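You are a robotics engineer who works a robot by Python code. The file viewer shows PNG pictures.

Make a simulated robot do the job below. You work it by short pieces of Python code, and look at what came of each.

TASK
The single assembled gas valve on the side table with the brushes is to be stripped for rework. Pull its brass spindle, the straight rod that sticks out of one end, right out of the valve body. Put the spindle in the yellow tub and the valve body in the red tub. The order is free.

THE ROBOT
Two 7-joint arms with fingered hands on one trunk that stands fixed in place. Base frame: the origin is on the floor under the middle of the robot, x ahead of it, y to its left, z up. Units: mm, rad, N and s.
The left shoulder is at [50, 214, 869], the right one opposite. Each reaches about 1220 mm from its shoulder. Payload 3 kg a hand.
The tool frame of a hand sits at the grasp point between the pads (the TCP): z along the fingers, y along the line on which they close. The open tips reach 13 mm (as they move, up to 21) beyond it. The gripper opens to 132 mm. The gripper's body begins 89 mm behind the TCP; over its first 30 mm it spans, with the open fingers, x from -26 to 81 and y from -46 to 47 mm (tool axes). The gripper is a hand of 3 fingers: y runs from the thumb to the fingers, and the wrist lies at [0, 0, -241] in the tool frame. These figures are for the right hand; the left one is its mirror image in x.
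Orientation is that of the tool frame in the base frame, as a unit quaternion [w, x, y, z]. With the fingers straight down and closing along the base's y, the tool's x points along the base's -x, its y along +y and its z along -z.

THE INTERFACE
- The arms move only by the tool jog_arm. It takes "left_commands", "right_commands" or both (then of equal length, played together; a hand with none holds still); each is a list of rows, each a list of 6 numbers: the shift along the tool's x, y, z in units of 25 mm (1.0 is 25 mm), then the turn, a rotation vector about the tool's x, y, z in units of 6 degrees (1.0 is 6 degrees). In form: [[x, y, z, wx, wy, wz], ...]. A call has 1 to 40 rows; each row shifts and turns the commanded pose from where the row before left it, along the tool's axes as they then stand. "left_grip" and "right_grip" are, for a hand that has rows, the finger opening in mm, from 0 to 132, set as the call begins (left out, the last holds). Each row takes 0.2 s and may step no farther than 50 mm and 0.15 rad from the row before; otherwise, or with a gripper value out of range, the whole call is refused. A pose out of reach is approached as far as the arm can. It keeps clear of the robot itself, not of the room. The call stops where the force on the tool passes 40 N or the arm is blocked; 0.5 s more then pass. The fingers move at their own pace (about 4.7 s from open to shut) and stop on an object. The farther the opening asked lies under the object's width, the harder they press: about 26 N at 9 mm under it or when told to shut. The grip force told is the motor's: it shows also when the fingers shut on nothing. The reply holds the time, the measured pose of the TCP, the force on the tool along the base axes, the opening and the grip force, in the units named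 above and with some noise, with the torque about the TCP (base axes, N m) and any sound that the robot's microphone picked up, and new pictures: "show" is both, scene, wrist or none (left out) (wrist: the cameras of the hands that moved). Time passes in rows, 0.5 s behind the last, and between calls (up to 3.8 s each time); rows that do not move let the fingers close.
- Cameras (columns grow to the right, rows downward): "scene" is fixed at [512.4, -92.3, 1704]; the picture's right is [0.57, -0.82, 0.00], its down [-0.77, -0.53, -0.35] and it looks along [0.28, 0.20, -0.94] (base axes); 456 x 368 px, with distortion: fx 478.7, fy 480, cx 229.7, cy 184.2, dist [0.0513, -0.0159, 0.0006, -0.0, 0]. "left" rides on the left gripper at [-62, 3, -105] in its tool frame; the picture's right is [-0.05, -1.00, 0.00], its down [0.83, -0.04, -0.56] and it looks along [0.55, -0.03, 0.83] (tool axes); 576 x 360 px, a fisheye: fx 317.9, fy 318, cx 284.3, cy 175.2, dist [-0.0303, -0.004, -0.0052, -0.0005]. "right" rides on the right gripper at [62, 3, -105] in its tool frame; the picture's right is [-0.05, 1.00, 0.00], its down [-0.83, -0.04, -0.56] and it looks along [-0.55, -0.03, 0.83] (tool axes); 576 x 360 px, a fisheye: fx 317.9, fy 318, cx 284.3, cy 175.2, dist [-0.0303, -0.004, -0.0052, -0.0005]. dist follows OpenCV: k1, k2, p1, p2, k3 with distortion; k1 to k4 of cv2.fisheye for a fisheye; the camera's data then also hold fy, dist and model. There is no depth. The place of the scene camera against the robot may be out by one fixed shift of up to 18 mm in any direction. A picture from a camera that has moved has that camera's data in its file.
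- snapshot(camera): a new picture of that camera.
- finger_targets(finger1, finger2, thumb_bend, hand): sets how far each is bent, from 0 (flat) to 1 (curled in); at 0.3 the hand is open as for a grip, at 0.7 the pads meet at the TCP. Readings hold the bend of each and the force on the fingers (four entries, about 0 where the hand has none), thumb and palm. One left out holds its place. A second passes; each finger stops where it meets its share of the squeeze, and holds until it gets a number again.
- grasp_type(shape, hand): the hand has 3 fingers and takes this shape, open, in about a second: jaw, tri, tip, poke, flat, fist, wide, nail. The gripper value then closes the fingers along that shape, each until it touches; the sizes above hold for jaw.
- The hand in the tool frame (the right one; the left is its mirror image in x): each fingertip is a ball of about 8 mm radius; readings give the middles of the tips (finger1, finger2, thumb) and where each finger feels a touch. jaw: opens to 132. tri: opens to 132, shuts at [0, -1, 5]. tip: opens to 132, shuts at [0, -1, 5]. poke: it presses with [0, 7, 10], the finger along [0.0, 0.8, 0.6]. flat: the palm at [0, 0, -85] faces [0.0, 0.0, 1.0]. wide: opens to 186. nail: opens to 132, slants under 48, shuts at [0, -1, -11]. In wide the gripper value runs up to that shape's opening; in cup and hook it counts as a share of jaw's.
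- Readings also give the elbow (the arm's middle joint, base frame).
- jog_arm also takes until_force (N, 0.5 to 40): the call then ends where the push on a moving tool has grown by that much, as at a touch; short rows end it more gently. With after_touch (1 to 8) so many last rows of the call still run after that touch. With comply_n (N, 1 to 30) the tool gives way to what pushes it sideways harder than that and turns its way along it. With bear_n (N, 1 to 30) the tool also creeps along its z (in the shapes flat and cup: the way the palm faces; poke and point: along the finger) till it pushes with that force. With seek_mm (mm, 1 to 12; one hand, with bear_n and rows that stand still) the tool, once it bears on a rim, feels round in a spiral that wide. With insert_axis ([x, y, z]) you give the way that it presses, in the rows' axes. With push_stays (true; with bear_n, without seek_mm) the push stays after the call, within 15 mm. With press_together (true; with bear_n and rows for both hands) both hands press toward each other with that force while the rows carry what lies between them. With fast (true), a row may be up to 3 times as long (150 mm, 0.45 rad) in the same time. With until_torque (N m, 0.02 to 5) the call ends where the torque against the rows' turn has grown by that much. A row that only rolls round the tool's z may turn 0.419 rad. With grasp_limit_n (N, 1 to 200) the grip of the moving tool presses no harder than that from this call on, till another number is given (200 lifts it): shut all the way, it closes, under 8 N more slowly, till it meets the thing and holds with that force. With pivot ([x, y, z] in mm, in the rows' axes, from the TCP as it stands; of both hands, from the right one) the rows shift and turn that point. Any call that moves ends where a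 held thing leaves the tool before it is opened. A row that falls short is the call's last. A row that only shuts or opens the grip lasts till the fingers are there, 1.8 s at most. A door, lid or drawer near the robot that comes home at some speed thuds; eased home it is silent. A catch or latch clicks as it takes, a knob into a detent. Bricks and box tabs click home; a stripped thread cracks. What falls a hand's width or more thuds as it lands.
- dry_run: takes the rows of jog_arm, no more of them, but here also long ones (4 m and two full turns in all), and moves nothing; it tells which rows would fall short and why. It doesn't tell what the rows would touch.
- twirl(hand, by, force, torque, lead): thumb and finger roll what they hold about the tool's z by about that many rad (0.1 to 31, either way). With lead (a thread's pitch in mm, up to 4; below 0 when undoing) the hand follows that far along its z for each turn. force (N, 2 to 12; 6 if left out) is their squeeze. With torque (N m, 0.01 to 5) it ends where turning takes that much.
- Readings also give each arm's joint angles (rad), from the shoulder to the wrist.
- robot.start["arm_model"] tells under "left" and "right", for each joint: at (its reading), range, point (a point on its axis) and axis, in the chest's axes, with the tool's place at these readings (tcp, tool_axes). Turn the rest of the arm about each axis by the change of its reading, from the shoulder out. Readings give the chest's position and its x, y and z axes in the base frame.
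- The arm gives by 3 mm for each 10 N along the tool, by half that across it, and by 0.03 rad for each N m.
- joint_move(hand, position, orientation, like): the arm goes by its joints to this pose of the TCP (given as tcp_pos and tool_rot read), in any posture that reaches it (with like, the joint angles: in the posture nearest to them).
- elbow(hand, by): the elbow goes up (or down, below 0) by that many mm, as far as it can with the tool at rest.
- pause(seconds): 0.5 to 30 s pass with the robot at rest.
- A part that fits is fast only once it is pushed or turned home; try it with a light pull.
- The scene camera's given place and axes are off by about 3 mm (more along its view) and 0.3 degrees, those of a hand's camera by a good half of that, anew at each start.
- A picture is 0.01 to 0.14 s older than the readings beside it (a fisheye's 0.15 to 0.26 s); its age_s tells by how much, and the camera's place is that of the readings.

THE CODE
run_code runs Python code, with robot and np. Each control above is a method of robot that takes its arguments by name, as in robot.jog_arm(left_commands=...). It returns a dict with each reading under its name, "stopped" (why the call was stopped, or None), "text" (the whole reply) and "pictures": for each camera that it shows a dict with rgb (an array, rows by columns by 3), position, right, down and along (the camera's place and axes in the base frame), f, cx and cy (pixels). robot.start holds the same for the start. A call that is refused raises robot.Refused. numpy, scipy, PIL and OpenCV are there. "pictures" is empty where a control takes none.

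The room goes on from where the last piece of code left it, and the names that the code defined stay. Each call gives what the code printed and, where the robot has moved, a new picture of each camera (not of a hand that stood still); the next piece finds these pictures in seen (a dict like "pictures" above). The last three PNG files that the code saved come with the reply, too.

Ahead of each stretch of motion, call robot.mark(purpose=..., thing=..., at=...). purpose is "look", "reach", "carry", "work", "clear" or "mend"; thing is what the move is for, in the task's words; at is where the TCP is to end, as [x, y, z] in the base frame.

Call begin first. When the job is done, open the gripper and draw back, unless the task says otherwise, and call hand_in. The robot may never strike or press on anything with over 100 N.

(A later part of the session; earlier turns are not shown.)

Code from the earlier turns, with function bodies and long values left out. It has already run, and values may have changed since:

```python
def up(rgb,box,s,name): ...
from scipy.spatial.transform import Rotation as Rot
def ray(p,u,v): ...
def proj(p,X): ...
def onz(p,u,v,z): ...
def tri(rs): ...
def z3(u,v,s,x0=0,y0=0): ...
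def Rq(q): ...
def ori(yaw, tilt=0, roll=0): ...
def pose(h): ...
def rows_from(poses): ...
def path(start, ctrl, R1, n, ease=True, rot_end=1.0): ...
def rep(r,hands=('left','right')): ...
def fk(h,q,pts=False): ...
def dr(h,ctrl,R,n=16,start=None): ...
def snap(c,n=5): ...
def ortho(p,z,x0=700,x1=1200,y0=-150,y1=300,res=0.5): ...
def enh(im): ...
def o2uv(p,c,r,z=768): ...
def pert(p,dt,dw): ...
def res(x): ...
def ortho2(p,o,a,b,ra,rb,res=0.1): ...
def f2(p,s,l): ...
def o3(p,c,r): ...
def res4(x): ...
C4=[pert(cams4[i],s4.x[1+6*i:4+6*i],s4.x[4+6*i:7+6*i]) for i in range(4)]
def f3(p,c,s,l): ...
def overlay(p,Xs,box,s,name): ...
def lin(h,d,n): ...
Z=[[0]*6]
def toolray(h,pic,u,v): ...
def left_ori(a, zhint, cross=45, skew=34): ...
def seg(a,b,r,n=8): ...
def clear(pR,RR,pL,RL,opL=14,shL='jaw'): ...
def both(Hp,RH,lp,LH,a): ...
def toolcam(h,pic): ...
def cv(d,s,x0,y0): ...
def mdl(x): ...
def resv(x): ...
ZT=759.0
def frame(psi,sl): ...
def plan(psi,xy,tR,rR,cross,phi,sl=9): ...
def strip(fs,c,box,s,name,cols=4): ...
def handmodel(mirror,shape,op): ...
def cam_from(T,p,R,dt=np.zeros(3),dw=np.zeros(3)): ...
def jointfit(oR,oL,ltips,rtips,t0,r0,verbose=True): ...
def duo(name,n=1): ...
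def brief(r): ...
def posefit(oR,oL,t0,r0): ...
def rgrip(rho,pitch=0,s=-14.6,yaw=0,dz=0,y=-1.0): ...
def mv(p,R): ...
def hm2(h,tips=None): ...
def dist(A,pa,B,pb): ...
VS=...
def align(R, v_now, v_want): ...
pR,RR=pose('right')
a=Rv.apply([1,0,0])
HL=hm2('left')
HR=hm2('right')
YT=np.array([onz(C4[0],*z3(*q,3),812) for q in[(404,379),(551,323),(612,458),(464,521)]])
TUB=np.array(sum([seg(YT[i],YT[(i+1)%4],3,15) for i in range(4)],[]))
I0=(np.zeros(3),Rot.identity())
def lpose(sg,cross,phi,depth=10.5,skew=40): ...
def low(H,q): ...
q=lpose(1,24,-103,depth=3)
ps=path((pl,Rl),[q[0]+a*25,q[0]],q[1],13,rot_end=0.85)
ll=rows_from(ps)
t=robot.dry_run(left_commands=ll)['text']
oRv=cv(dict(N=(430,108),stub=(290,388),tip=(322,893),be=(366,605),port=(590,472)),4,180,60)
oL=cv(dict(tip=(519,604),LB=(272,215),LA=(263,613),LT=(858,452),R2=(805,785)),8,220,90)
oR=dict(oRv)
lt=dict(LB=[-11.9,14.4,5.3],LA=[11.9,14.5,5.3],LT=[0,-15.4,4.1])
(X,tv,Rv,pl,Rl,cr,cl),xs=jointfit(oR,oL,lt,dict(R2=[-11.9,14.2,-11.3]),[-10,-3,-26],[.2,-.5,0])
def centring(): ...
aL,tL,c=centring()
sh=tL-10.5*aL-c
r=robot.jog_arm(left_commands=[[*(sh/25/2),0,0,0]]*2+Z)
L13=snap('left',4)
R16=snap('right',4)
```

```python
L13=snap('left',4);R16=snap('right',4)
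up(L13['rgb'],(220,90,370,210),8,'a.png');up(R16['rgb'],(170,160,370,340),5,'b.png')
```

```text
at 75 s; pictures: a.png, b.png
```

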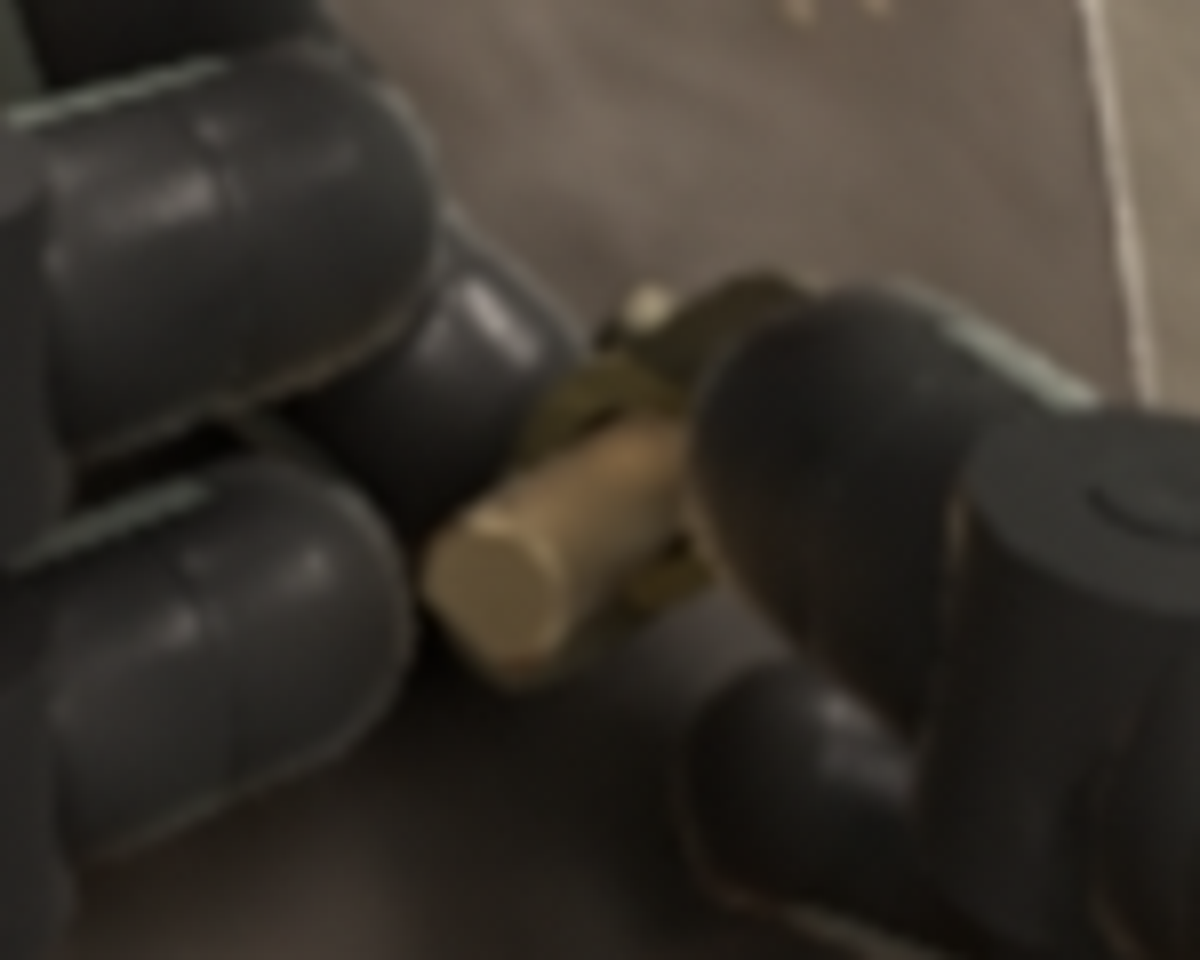

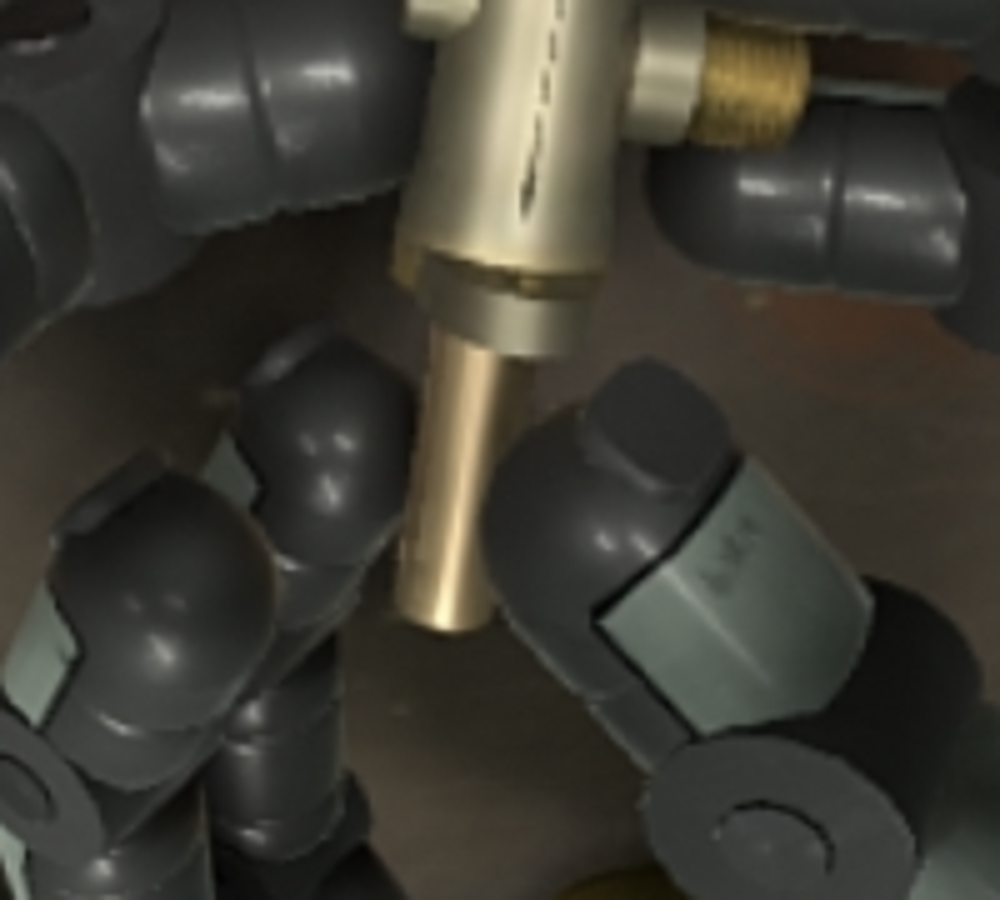

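```python
oL=cv(dict(tip=(491,603),LB=(272,215),LA=(263,613),LT=(858,452),R2=(805,785)),8,220,90)
oR=dict(oRv); oR.update(cv(dict(LA=(328,438),LB=(164,585),LT=(607,528),tip=(445,612),be=(503,250)),5,170,160))
(X,tv,Rv,pl,Rl,cr,cl),xs=jointfit(oR,oL,lt,dict(R2=[-11.9,14.2,-11.3]),[-10,-3,-26],[.2,-.5,0])
aL,tL,c=centring()
```

```text
cost 5.585225508786152 scale 0.9703086644111899 Lerr [-0.143 -0.55   0.109] rcam [ 0.841  1.298 -1.352] lcam [ 1.586  1.533 -3.176] tip+ 1.6307674338600329
[[ 0.281 -0.047 -0.014 -0.26  -0.048  0.854 -1.583  0.539  0.088 -0.44   0.132 -0.28   0.351]
 [ 0.251 -0.315 -0.2    1.633 -0.763 -0.264  0.417 -0.108  0.058 -0.865  0.526  0.528 -0.156]]
[ 3.643  2.71  -5.431] [-0.248  0.331 -0.91 ] depth 10.54 side 0.63 [ 0.742 -0.54  -0.398] normal -0.5 n.a 0.026
at 75 s; pictures: none, as the robot has not moved
```

```python
r=robot.jog_arm(left_commands=[[0.5/25,-1.0/25,0.1/25,0,0,0]])
r=robot.finger_targets(finger2=0.76,thumb_bend=0.76,hand='left'); brief(r); print(r['left_bend'])
L14=snap('left',1);R17=snap('right',1)
up(L14['rgb'],(220,90,370,210),8,'a.png');up(R17['rgb'],(160,60,400,360),3,'b.png')
```

```text
stopped None t 77.1 {}
left {'tcp_pos': [791.7, 40.6, 803.1], 'contact_force': [0.0, 0.1, -0.3], 'mean force': [-0.26, 0.36, -0.08], 'moment': [0.01, -0.01, 0.01], 'opening': 2.2, 'finger_force': 0.0, 'finger forces': [0.0, 0.1, 0.0, 0.0, 0.1, 0.1], 'fingertips': [[-12.0, 13.6, 4.8], [12.1, 0.1, -1.0], [0.3, 3.5, -1.7]]}
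right {'tcp_pos': [771.4, 22.4, 767.1], 'contact_force': [-0.2, 1.5, -0.8], 'mean force': [0.15, -0.39, -0.54], 'moment': [-0.05, -0.02, 0.02], 'opening': 11.8, 'finger_force': 0.1, 'finger forces': [0.0, 0.1, 0.1, 0.1, 0.5, 0.1], 'fingertips': [[11.6, 13.7, -10.9], [-12.6, 14.2, -11.6], [-0.2, -14.5, -12.0]], 'touch': [None, None, [-1.8, -9.9, -17.7]]}
[0.66, 0.74, 0.78]
at 78 s; pictures: scene, left, a.png, b.png
```

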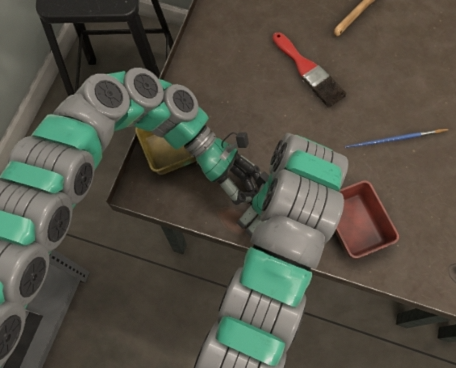

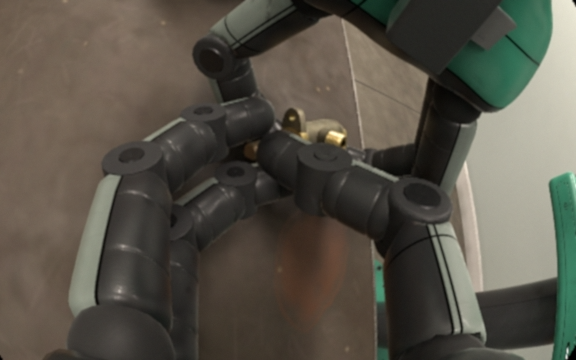

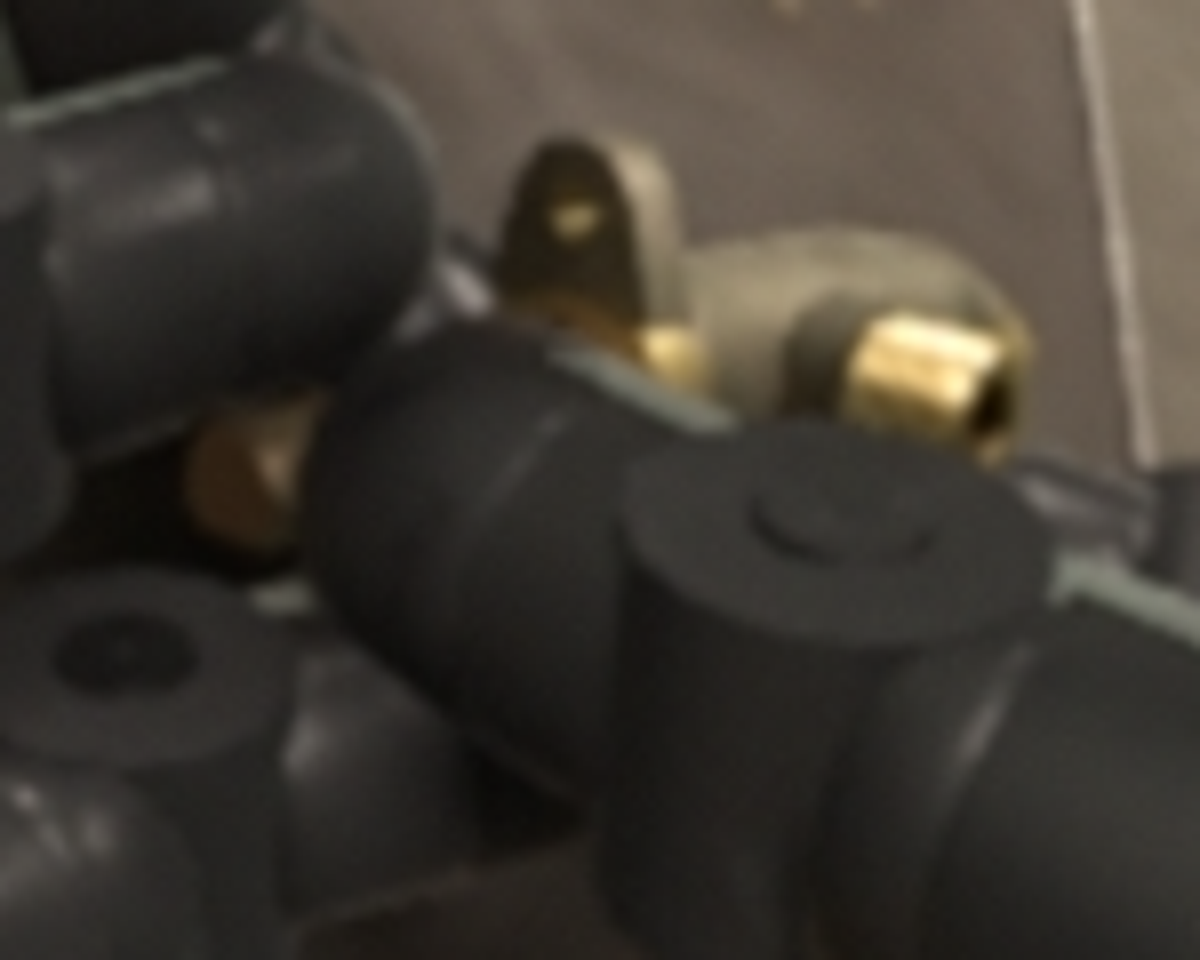

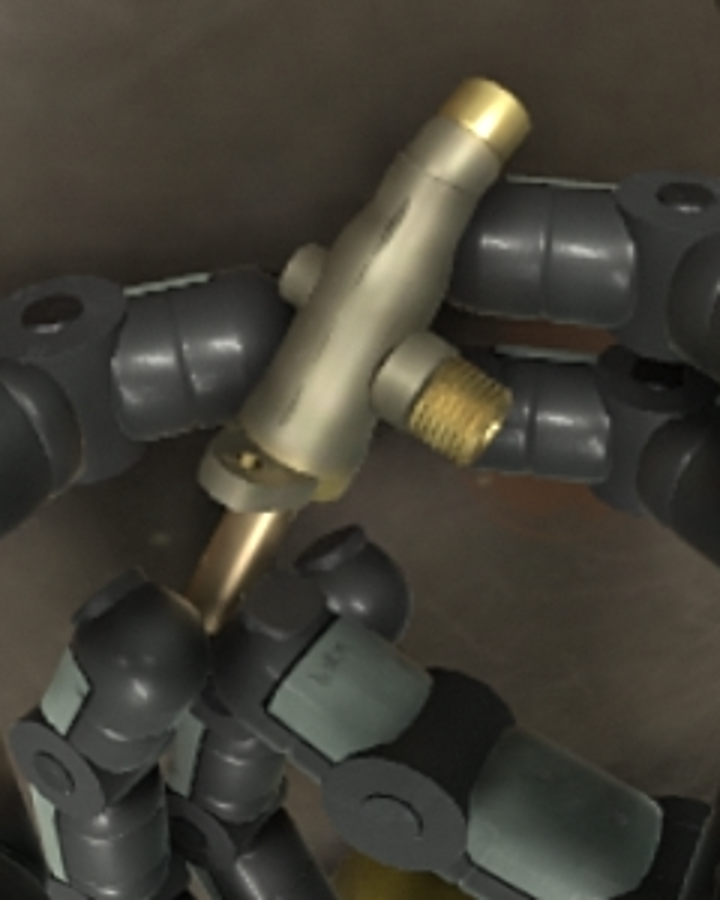

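```python
L14=snap('left',3);R17=snap('right',3)
up(L14['rgb'],(220,90,370,210),8,'a.png');up(R17['rgb'],(180,60,400,330),4,'b.png')
```

```text
at 78 s; pictures: a.png, b.png
```

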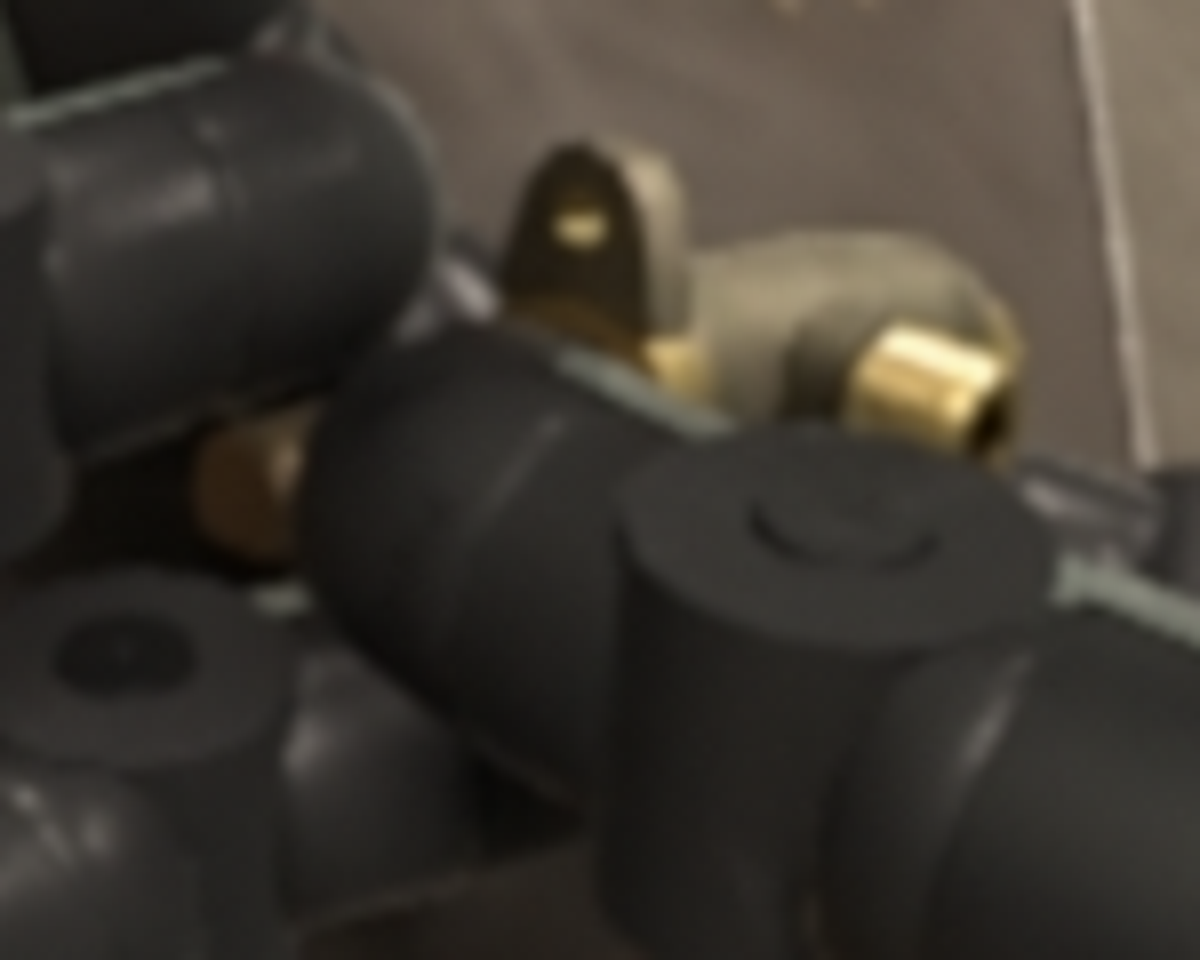

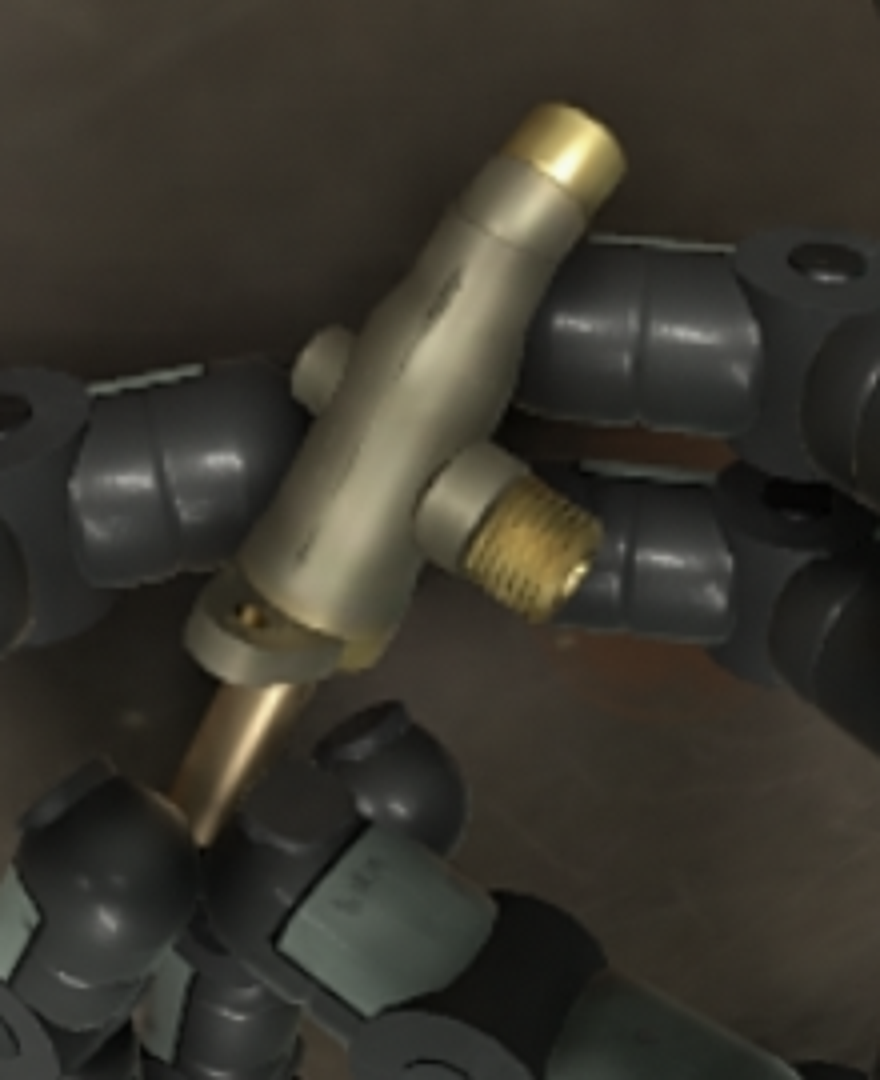

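```python
oL=cv(dict(tip=(255,495),h1f=(580,228),port=(1000,415)),8,220,90)
oR=cv(dict(N=(578,137),ring=(512,228),stub=(305,365),h1=(249,615),be=(313,598),port=(575,578)),4,180,60)
X,tv,Rv,pl=posefit(oR,oL,[-6,-8,-26],[-.3,-.3,.5])
print({k:v for k,v in X.items()})
```

```text
cost 13.31 max 4.53 Lerr [ 0.366 -0.107 -0.235]
right frame: be [ -5.965  -8.178 -24.428] axis [-0.856 -0.473 -0.209] port [-0.28   0.764 -0.582] portend [  1.385  12.74  -32.045]
left frame: tip [ 1.835 14.369  1.777] be [ 5.699 -2.453 21.648] axis [-0.147  0.639 -0.755] port [-0.119 -0.769 -0.628]
base [785.645  23.67  789.341] [[ 0.666  0.727  0.165]
 [-0.551  0.33   0.767]
 [ 0.503 -0.602  0.62 ]]
{'N': array([753.777,  -4.871, 778.742]), 'ring': array([763.189,  -1.149, 783.898]), 'stub': array([778.756,   7.76 , 779.492]), 'h1': array([789.872,  15.571, 795.86 ]), 'h2': array([778.757,  28.863, 782.162]), 'tip': array([803.176,  42.814, 793.692]), 'be': array([785.645,  23.67 , 789.341]), 'port': array([765.824,  19.11 , 800.999]), 'h1f': array([791.537,  17.39 , 796.274]), 'h2f': array([780.422,  30.682, 782.575])}
at 78 s; pictures: none, as the robot has not moved
```

```python
pL,RL=pose('left')
ps=path((pL,RL),[(802,55,804),(792,88,825)],RL,7); ll=rows_from(ps)
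t=robot.dry_run(left_commands=ll)['text'];print(t,[dist(HL,u,TUB,I0) for u in ps])
if t.startswith('every') and min(dist(HL,u,TUB,I0) for u in ps)>8:
    robot.mark(purpose='mend',thing='gas valve',at=[792,88,825])
    r=robot.jog_arm(left_commands=ll,right_commands=Z*7,left_grip=13,right_grip=30); brief(r)
```

```text
every row is in reach
left fingertips at the last pose, as now bent (base frame): [[810.0, 82.0, 825.0], [786.0, 95.0, 818.0], [796.0, 92.0, 825.0]] [21.9, 20.1, 17.8, 15.9, 15.8, 18.4, 17.2, 16.6]
stopped None t 80.3 {}
left {'tcp_pos': [792.2, 88.3, 824.6], 'contact_force': [-0.1, 0.5, 0.1], 'moment': [-0.02, -0.01, 0.0], 'opening': 14.2, 'finger_force': 0.0, 'finger forces': [0.0, 0.1, 0.1, 0.1, 0.0, 0.0], 'fingertips': [[-12.2, 15.3, 5.0], [12.3, 13.8, 4.9], [0.4, -14.9, 3.5]]}
right {'tcp_pos': [771.4, 22.7, 767.3], 'contact_force': [-0.4, -0.3, 0.4], 'moment': [0.01, 0.04, -0.01], 'opening': 30.0, 'finger_force': 0.1, 'finger forces': [0.0, 0.0, 0.0, 0.0, 0.1, 0.0], 'fingertips': [[12.3, 22.8, -10.3], [-12.0, 23.0, -10.5], [-0.8, -24.1, -11.7]]}
at 80 s; pictures: scene, right, left
```

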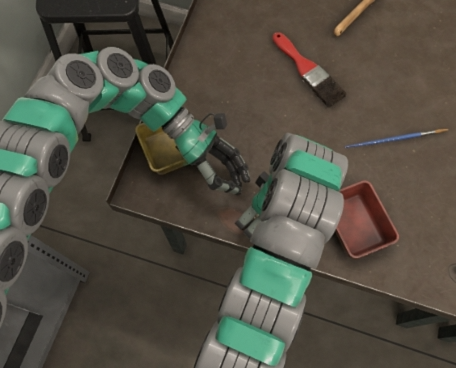

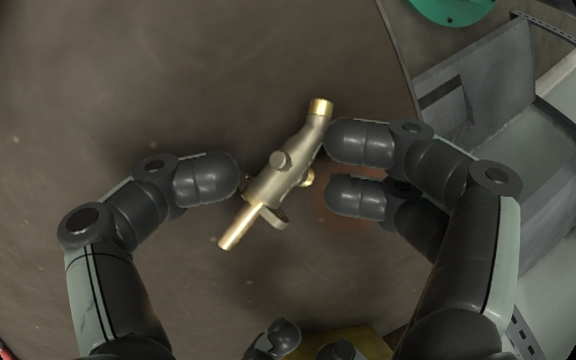

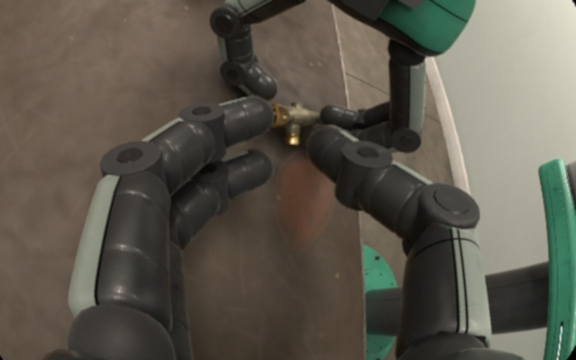

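```python
L15=snap('left',4);R18=snap('right',4)
up(L15['rgb'],(220,60,370,180),8,'a.png');up(R18['rgb'],(190,80,390,270),5,'b.png')
```

```text
at 80 s; pictures: a.png, b.png
```

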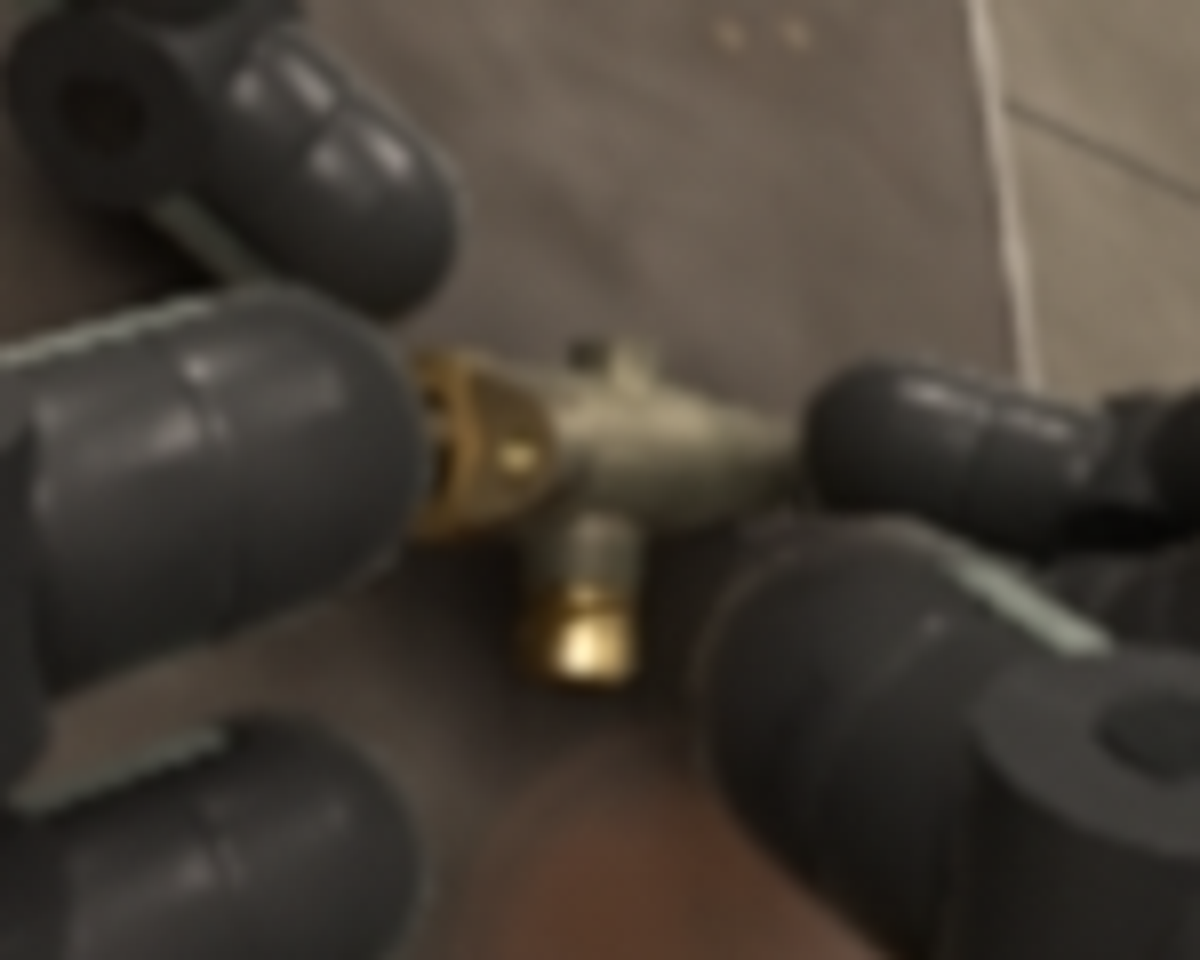

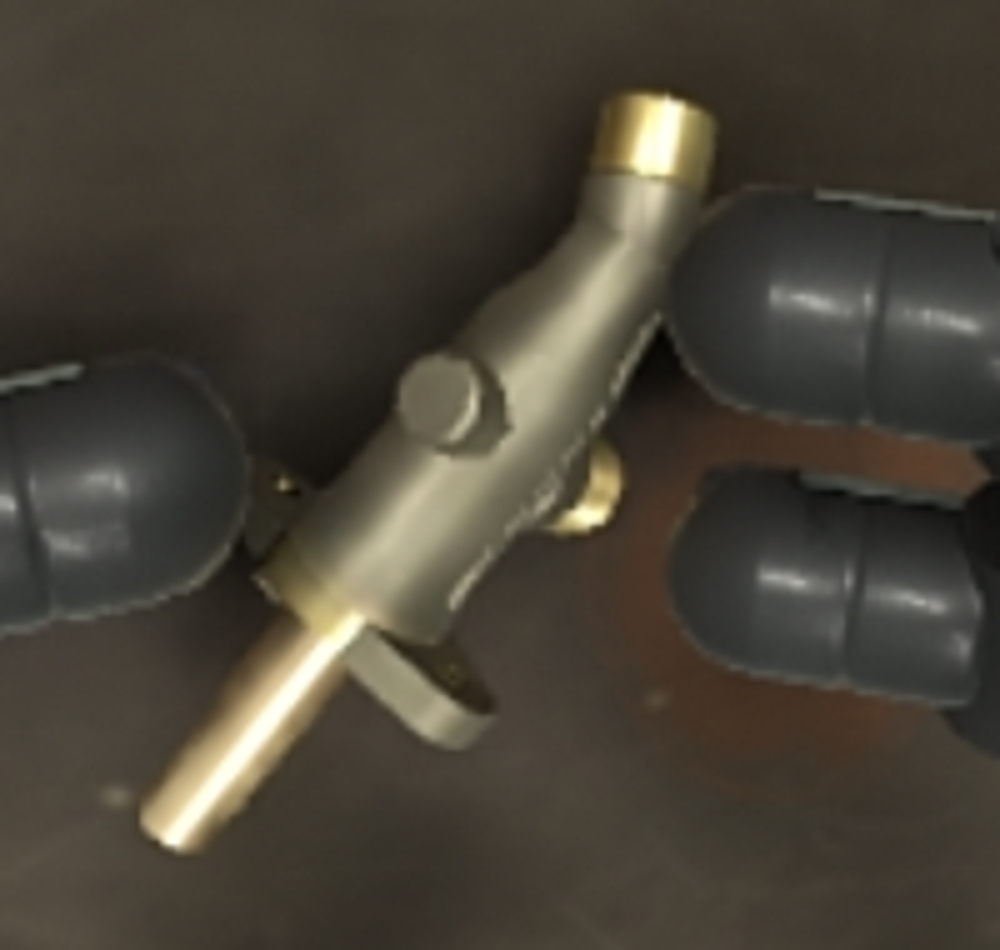

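```python
r=robot.pause(seconds=0.5); brief(r)
L16=snap('left',4);R19=snap('right',4)
print(np.abs(R19['rgb'].astype(int)-R18['rgb']).max(2)[80:270,190:390].mean())
up(L16['rgb'],(220,60,370,180),8,'a.png');up(R19['rgb'],(190,80,390,270),5,'b.png')
```

```text
stopped None t 80.8 {}
left {'tcp_pos': [792.2, 88.2, 825.0], 'contact_force': [0.2, 0.6, -0.1], 'mean force': [0.09, -0.12, 0.03], 'moment': [0.0, 0.0, 0.01], 'opening': 14.2, 'finger_force': 0.1, 'finger forces': [0.0, 0.0, 0.1, 0.0, 0.1, 0.0], 'fingertips': [[-12.2, 15.3, 5.0], [12.3, 13.8, 4.9], [0.4, -14.9, 3.5]]}
right {'tcp_pos': [771.5, 22.5, 767.3], 'contact_force': [0.7, 0.2, 0.9], 'mean force': [0.21, -0.01, 0.17], 'moment': [-0.01, -0.01, 0.03], 'opening': 30.0, 'finger_force': 0.0, 'finger forces': [0.0, 0.0, 0.1, 0.0, 0.0, 0.1], 'fingertips': [[12.3, 22.8, -10.3], [-12.0, 23.0, -10.5], [-0.8, -24.1, -11.7]]}
3.5805526315789473
at 81 s; pictures: scene, a.png, b.png
```

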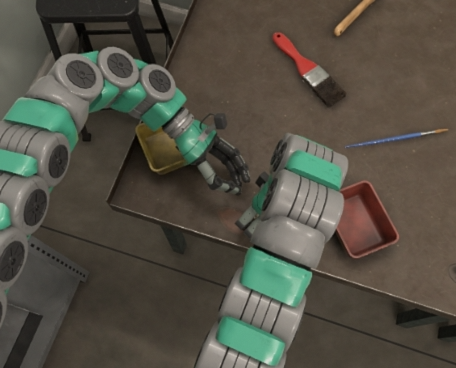

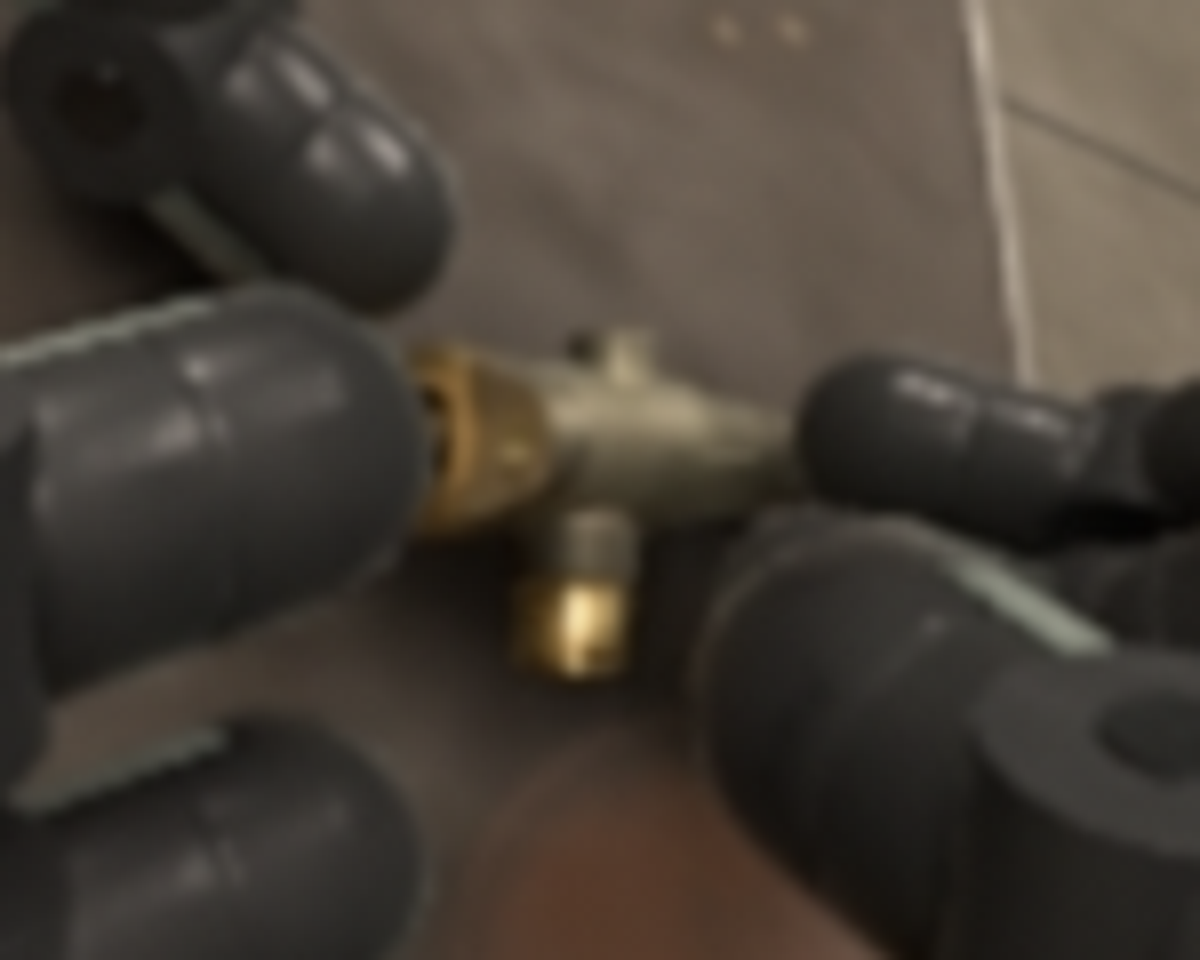

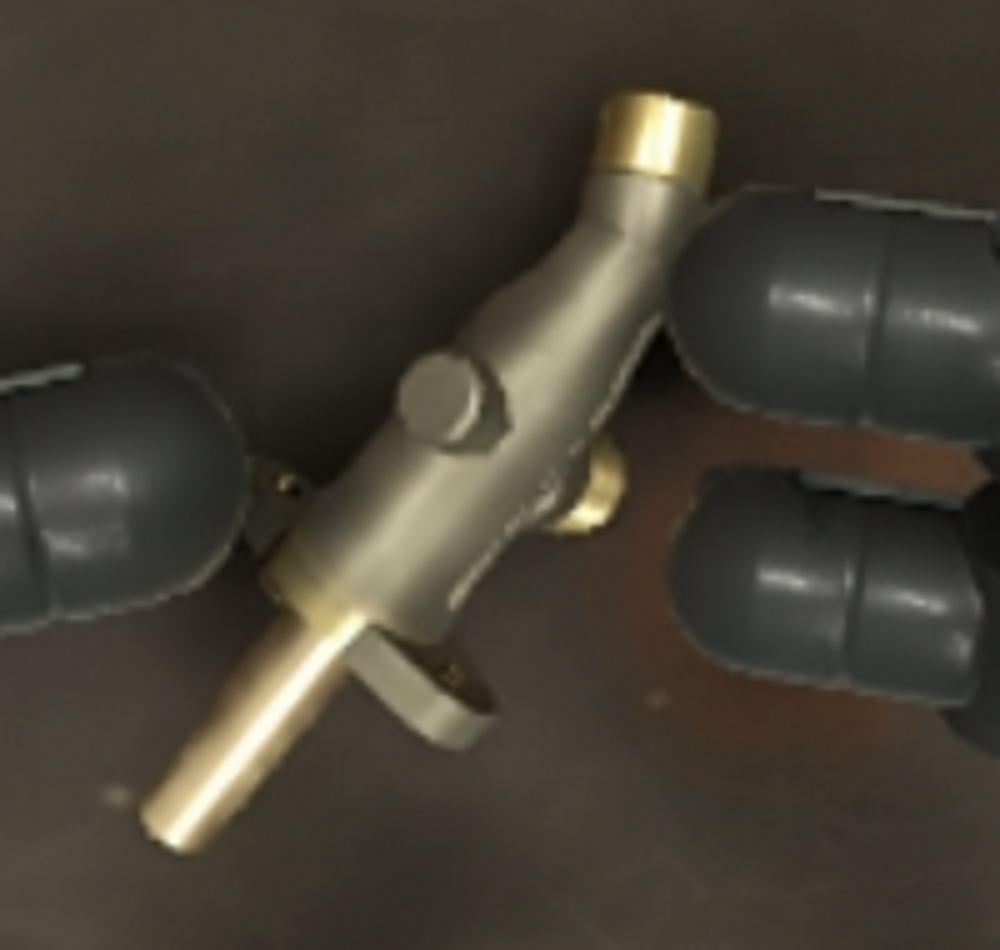

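```python
oL=cv(dict(h1f=(513,455),port=(570,668),stub=(612,335),RT=(362,222),R1=(880,437)),8,220,60); oL.update(cv(dict(LB=(262,212),LA=(270,625),LT=(865,448)),8,220,90))
oR=cv(dict(N=(660,107),ring=(637,232),stub=(440,398),h1=(452,673),h2=(287,485),be=(360,582),tip=(172,830)),5,190,80)
(X,tv,Rv,pl,Rl,cr,cl),xs=jointfit(oR,oL,dict(LB=[-11.9,15,5.2],LA=[11.9,14.1,5.1],LT=[0,-15.4,4.1]),dict(RT=[0,-24,-12],R1=[11.9,22.8,-10.6]),[-10,-3,-16],[.8,0,.5])
pR,RR=pose('right');pL,RL=pose('left')
print('right frame: be',RR.inv().apply(tv-pR),'axis',(RR.inv()*Rv).apply([1,0,0]),'port',(RR.inv()*Rv).apply([0,1,0]))
print(tv,Rv.as_matrix().T);print(X)
```

```text
cost 11.68845458704472 scale 0.9708169673458916 Lerr [-0.599  0.147  1.017] rcam [-0.099  0.326 -0.043] lcam [ 1.896  1.731 -2.337] tip+ 1.5472568544942022
[[ 0.51  -0.685 -0.68   2.296  0.411 -0.456 -0.121  2.042 -0.861 -0.419 -0.477  0.92  -0.387  0.426 -0.256]
 [-1.224  3.278  0.171 -0.241 -1.006  1.902 -0.437 -0.731  0.239  0.423  0.003  0.045 -0.548 -0.023  1.015]]
right frame: be [-13.102  -9.179  -7.524] axis [-0.737 -0.642 -0.21 ] port [-0.586  0.453  0.672]
[784.476  32.747 773.557] [[ 0.805  0.582  0.116]
 [-0.462  0.737 -0.494]
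 [-0.373  0.344  0.862]]
{'N': array([751.277,   5.392, 763.797]), 'ring': array([757.068,  13.078, 769.848]), 'stub': array([774.314,  15.738, 775.946]), 'h1': array([778.746,  35.383, 782.852]), 'h2': array([786.988,  27.783, 763.799]), 'tip': array([806.437,  48.634, 776.719]), 'be': array([784.476,  32.747, 773.557]), 'port': array([764.241,  37.773, 762.798]), 'h1f': array([780.758,  36.838, 783.141]), 'h2f': array([789.   ,  29.238, 764.089]), 'LB': array([810.274,  81.741, 824.851]), 'LA': array([797.024,  92.248, 808.078]), 'LT': array([778.281,  81.479, 831.435]), 'RT': array([797.036,  16.825, 773.274]), 'R1': array([749.623,  13.435, 781.896])}
at 81 s; pictures: none, as the robot has not moved
```

```python
ZT=758.5; a=Rv.apply([1,0,0])
HLo=hm2('left',[[12,14.3,5.2],[12,14.3,5.2],[0,-15.4,4]]); HLc=hm2('left',[[12,-.5,2.6],[12,7,5.2],[0,-7.8,3.4]])
HRc=hm2('right',[[12,12.4,-11],[-12,11,-11],[0,-15,-13]]);HRo=hm2('right',[[12,25.6,-11],[-12,25.6,-11],[0,-27,-12.3]])
for cross in(52,58,64):
  for phi in(8,16,24):
    q=lpose(1,cross,phi,depth=10,skew=38)
    o=[]
    for rho,pit in[(0,0),(0,-5),(10,-5),(-8,-5)]:
        g=rgrip(rho,pitch=pit,y=0.7); o.append(min(dist(HLc,q,HRc,g),dist(HLc,q,HRo,g)))
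    print(cross,phi,q[1].apply([0,0,1]),'low',low(HLo,q),low(HLc,q),'valve',dist(HLo,q,VS,(tv,Rv)),'R now',dist(HLo,q,hm2('right'),(pR,RR)),'R clamp',o,round(np.degrees((RL.inv()*q[1]).magnitude())))
```

```text
52 8 [-0.273 -0.517 -0.812] low -4.1 3.4 valve 3.8 R now -3.2 R clamp [3.7, 4.0, 4.3, 3.5] 61
52 16 [-0.333 -0.429 -0.84 ] low -5.4 3.9 valve 3.8 R now -5.9 R clamp [3.1, 3.5, 4.1, 3.1] 68
52 24 [-0.395 -0.339 -0.854] low -6.3 1.7 valve 3.8 R now -13.2 R clamp [2.9, 3.1, 3.6, 2.9] 76
58 8 [-0.183 -0.485 -0.855] low -2.3 3.2 valve 3.7 R now -4.6 R clamp [4.4, 4.3, 4.4, 4.4] 60
58 16 [-0.247 -0.391 -0.887] low -3.5 3.8 valve 3.7 R now -8.9 R clamp [4.0, 4.4, 4.3, 3.9] 68
58 24 [-0.314 -0.294 -0.903] low -4.4 2.9 valve 3.7 R now -11.5 R clamp [3.7, 3.9, 4.4, 3.7] 75
64 8 [-0.091 -0.448 -0.889] low -0.3 3.1 valve 3.6 R now -6.7 R clamp [4.4, 4.4, 4.4, 4.5] 60
64 16 [-0.159 -0.348 -0.924] low -1.4 3.7 valve 3.6 R now -11.7 R clamp [4.6, 4.5, 4.4, 4.6] 67
64 24 [-0.23  -0.246 -0.942] low -2.3 4.2 valve 3.6 R now -16.6 R clamp [4.6, 4.6, 4.4, 4.5] 74
at 81 s; pictures: none, as the robot has not moved
```

```python
g=rgrip(28,pitch=-1.5,y=0.5,dz=1.5); print(g[0],g[1].as_matrix().T)
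HR30=hm2('right')
print('tips',g[1].apply([[11.9,12.4,-11],[-11.9,11.5,-11],[0,-15.5,-12.5]])+g[0],'axis',[(tv+a*s)[2].round(1) for s in(-26.5,-2.7,-14.6)])
for op in(13,9):
 Ho=hm2('left',[[12,8+op/2,5.2],[12,8+op/2,5.2],[0,-9-op/2,4]])
 for cross in(62,67,72):
  for phi in(-12,-4,4):
    q=lpose(1,cross,phi,depth=10,skew=38)
    print(op,cross,phi,q[1].apply([0,0,1]),'low',low(Ho,q),low(HLc,q),'R',dist(Ho,q,HRc,g),dist(Ho[-14:],q,HRc,g),dist(Ho,q,HRc[-14:],g))
psR=path((pR,RR),[g[0]+[0,0,14],g[0]+[0,0,4]],g[1],9)
print([(dist(HR30,u,VS,(tv,Rv)),low(HR30,u),dist(HR30,u,HLo,(pL,RL))) for u in psR])
q=lpose(1,66,-4,depth=10,skew=38); ps=path((pL,RL),[q[0]+[0,0,20],q[0]],q[1],12); ps+=path(q,[q[0]+a*38],q[1],4)[1:]
print(robot.dry_run(right_commands=rows_from(psR)+Z*7,left_commands=rows_from(ps))['text'])
```

```text
[774.365  24.422 761.888] [[-0.802 -0.581 -0.142]
 [-0.583  0.812 -0.031]
 [ 0.133  0.058 -0.989]]
tips [[756.132  26.945 770.695]
 [775.733  40.039 774.099]
 [781.733  11.117 774.741]] axis [np.float64(770.5), np.float64(773.2), np.float64(771.9)]
13 62 -12 [ 0.019 -0.687 -0.727] low -4.2 0.6 R 5.7 30.4 5.7
13 62 -4 [-0.033 -0.601 -0.799] low -2.6 1.8 R 5.9 25.4 5.9
13 62 4 [-0.091 -0.509 -0.856] low -1.2 2.7 R 7.2 22.8 7.2
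13 67 -12 [ 0.101 -0.662 -0.742] low -3.8 0.7 R 3.0 22.8 3.0
13 67 -4 [ 0.048 -0.573 -0.818] low -2.7 1.4 R 2.9 17.0 2.9
13 67 4 [-0.013 -0.478 -0.878] low -1.2 2.3 R 3.6 13.7 3.6
13 72 -12 [ 0.183 -0.633 -0.752] low -3.8 0.5 R -0.0 15.4 -0.0
13 72 -4 [ 0.128 -0.541 -0.831] low -2.7 1.0 R -1.0 8.5 -1.0
13 72 4 [ 0.066 -0.443 -0.894] low -1.3 1.9 R -1.0 4.5 -1.0
9 62 -12 [ 0.019 -0.687 -0.727] low -3.0 0.6 R 6.9 30.4 6.9
9 62 -4 [-0.033 -0.601 -0.799] low -1.5 1.8 R 7.0 25.4 7.0
9 62 4 [-0.091 -0.509 -0.856] low -0.1 2.7 R 8.3 22.8 8.3
9 67 -12 [ 0.101 -0.662 -0.742] low -2.6 0.7 R 4.1 22.8 4.1
9 67 -4 [ 0.048 -0.573 -0.818] low -1.6 1.4 R 4.0 17.0 4.0
9 67 4 [-0.013 -0.478 -0.878] low -0.3 2.3 R 4.3 13.7 4.3
9 72 -12 [ 0.183 -0.633 -0.752] low -2.7 0.5 R 0.7 15.4 0.7
9 72 -4 [ 0.128 -0.541 -0.831] low -1.7 1.0 R -0.4 8.5 -0.4
9 72 4 [ 0.066 -0.443 -0.894] low -0.4 1.9 R -0.4 4.5 -0.4
[(1.3, 2.9, 38.3), (1.9, 4.9, 37.3), (2.8, 7.5, 35.3), (3.8, 10.3, 32.7), (4.7, 12.1, 29.3), (5.5, 12.7, 25.4), (6.2, 11.5, 21.5), (5.6, 9.2, 18.1), (4.6, 6.9, 15.6), (3.8, 5.3, 14.1)]
every row is in reach
left fingertips at the last pose, as now bent (base frame): [[850.0, 74.0, 775.0], [827.0, 78.0, 771.0], [831.0, 53.0, 790.0]]
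right fingertips at the last pose, as now bent (base frame): [[750.0, 36.0, 773.0], [769.0, 50.0, 778.0], [786.0, 5.0, 779.0]]
at 81 s; pictures: scene
```

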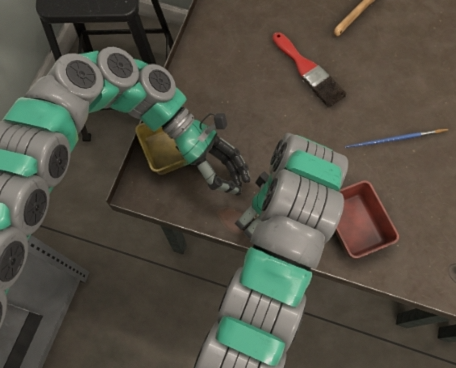

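```python
g=rgrip(29,pitch=-1,y=0.5,dz=1.4)
psR=path((pR,RR),[g[0]+[0,0,14],g[0]+[0,0,3.5]],g[1],9); rr=rows_from(psR)
robot.mark(purpose='mend',thing='valve body',at=list(g[0]))
r=robot.jog_arm(right_commands=rr+Z); brief(r); print(r['right_joint angles'])
```

```text
stopped None t 83.0 {}
left {'tcp_pos': [792.3, 88.0, 824.9], 'contact_force': [-0.7, -0.2, 0.4], 'moment': [0.01, -0.01, -0.01], 'opening': 14.2, 'finger_force': 0.0, 'finger forces': [0.0, 0.0, 0.0, 0.0, 0.0, 0.0], 'fingertips': [[-12.2, 15.3, 5.0], [12.3, 13.8, 4.9], [0.4, -14.9, 3.5]]}
right {'tcp_pos': [774.1, 24.7, 766.8], 'contact_force': [0.6, -0.3, 0.2], 'moment': [-0.01, 0.01, 0.01], 'opening': 30.1, 'finger_force': 0.1, 'finger forces': [0.0, 0.1, 0.0, 0.0, 0.0, 0.0], 'fingertips': [[12.3, 22.8, -10.3], [-12.0, 23.0, -10.5], [-0.8, -24.1, -11.7]]}
[-0.356, 0.382, 0.04, 0.204, 0.002, 0.353, -1.909]
at 83 s; pictures: scene, right
```

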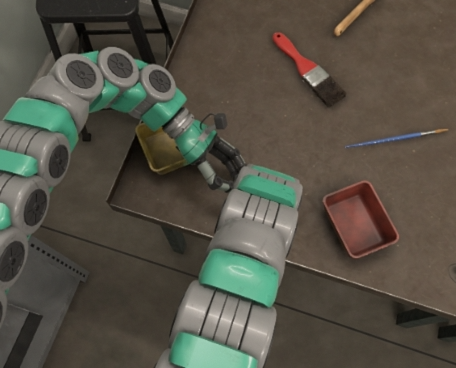

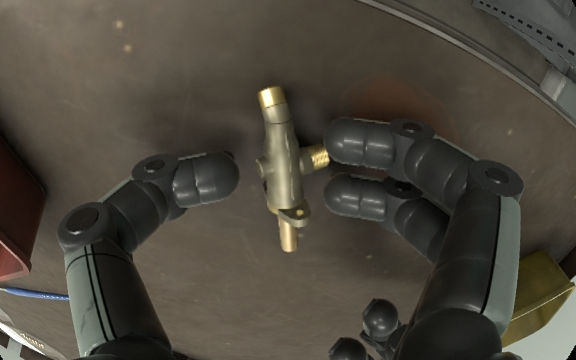

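```python
L17=snap('left',4);R20=snap('right',4)
up(L17['rgb'],(220,60,370,180),8,'a.png');up(R20['rgb'],(190,70,390,280),5,'b.png')
```

```text
at 83 s; pictures: a.png, b.png
```

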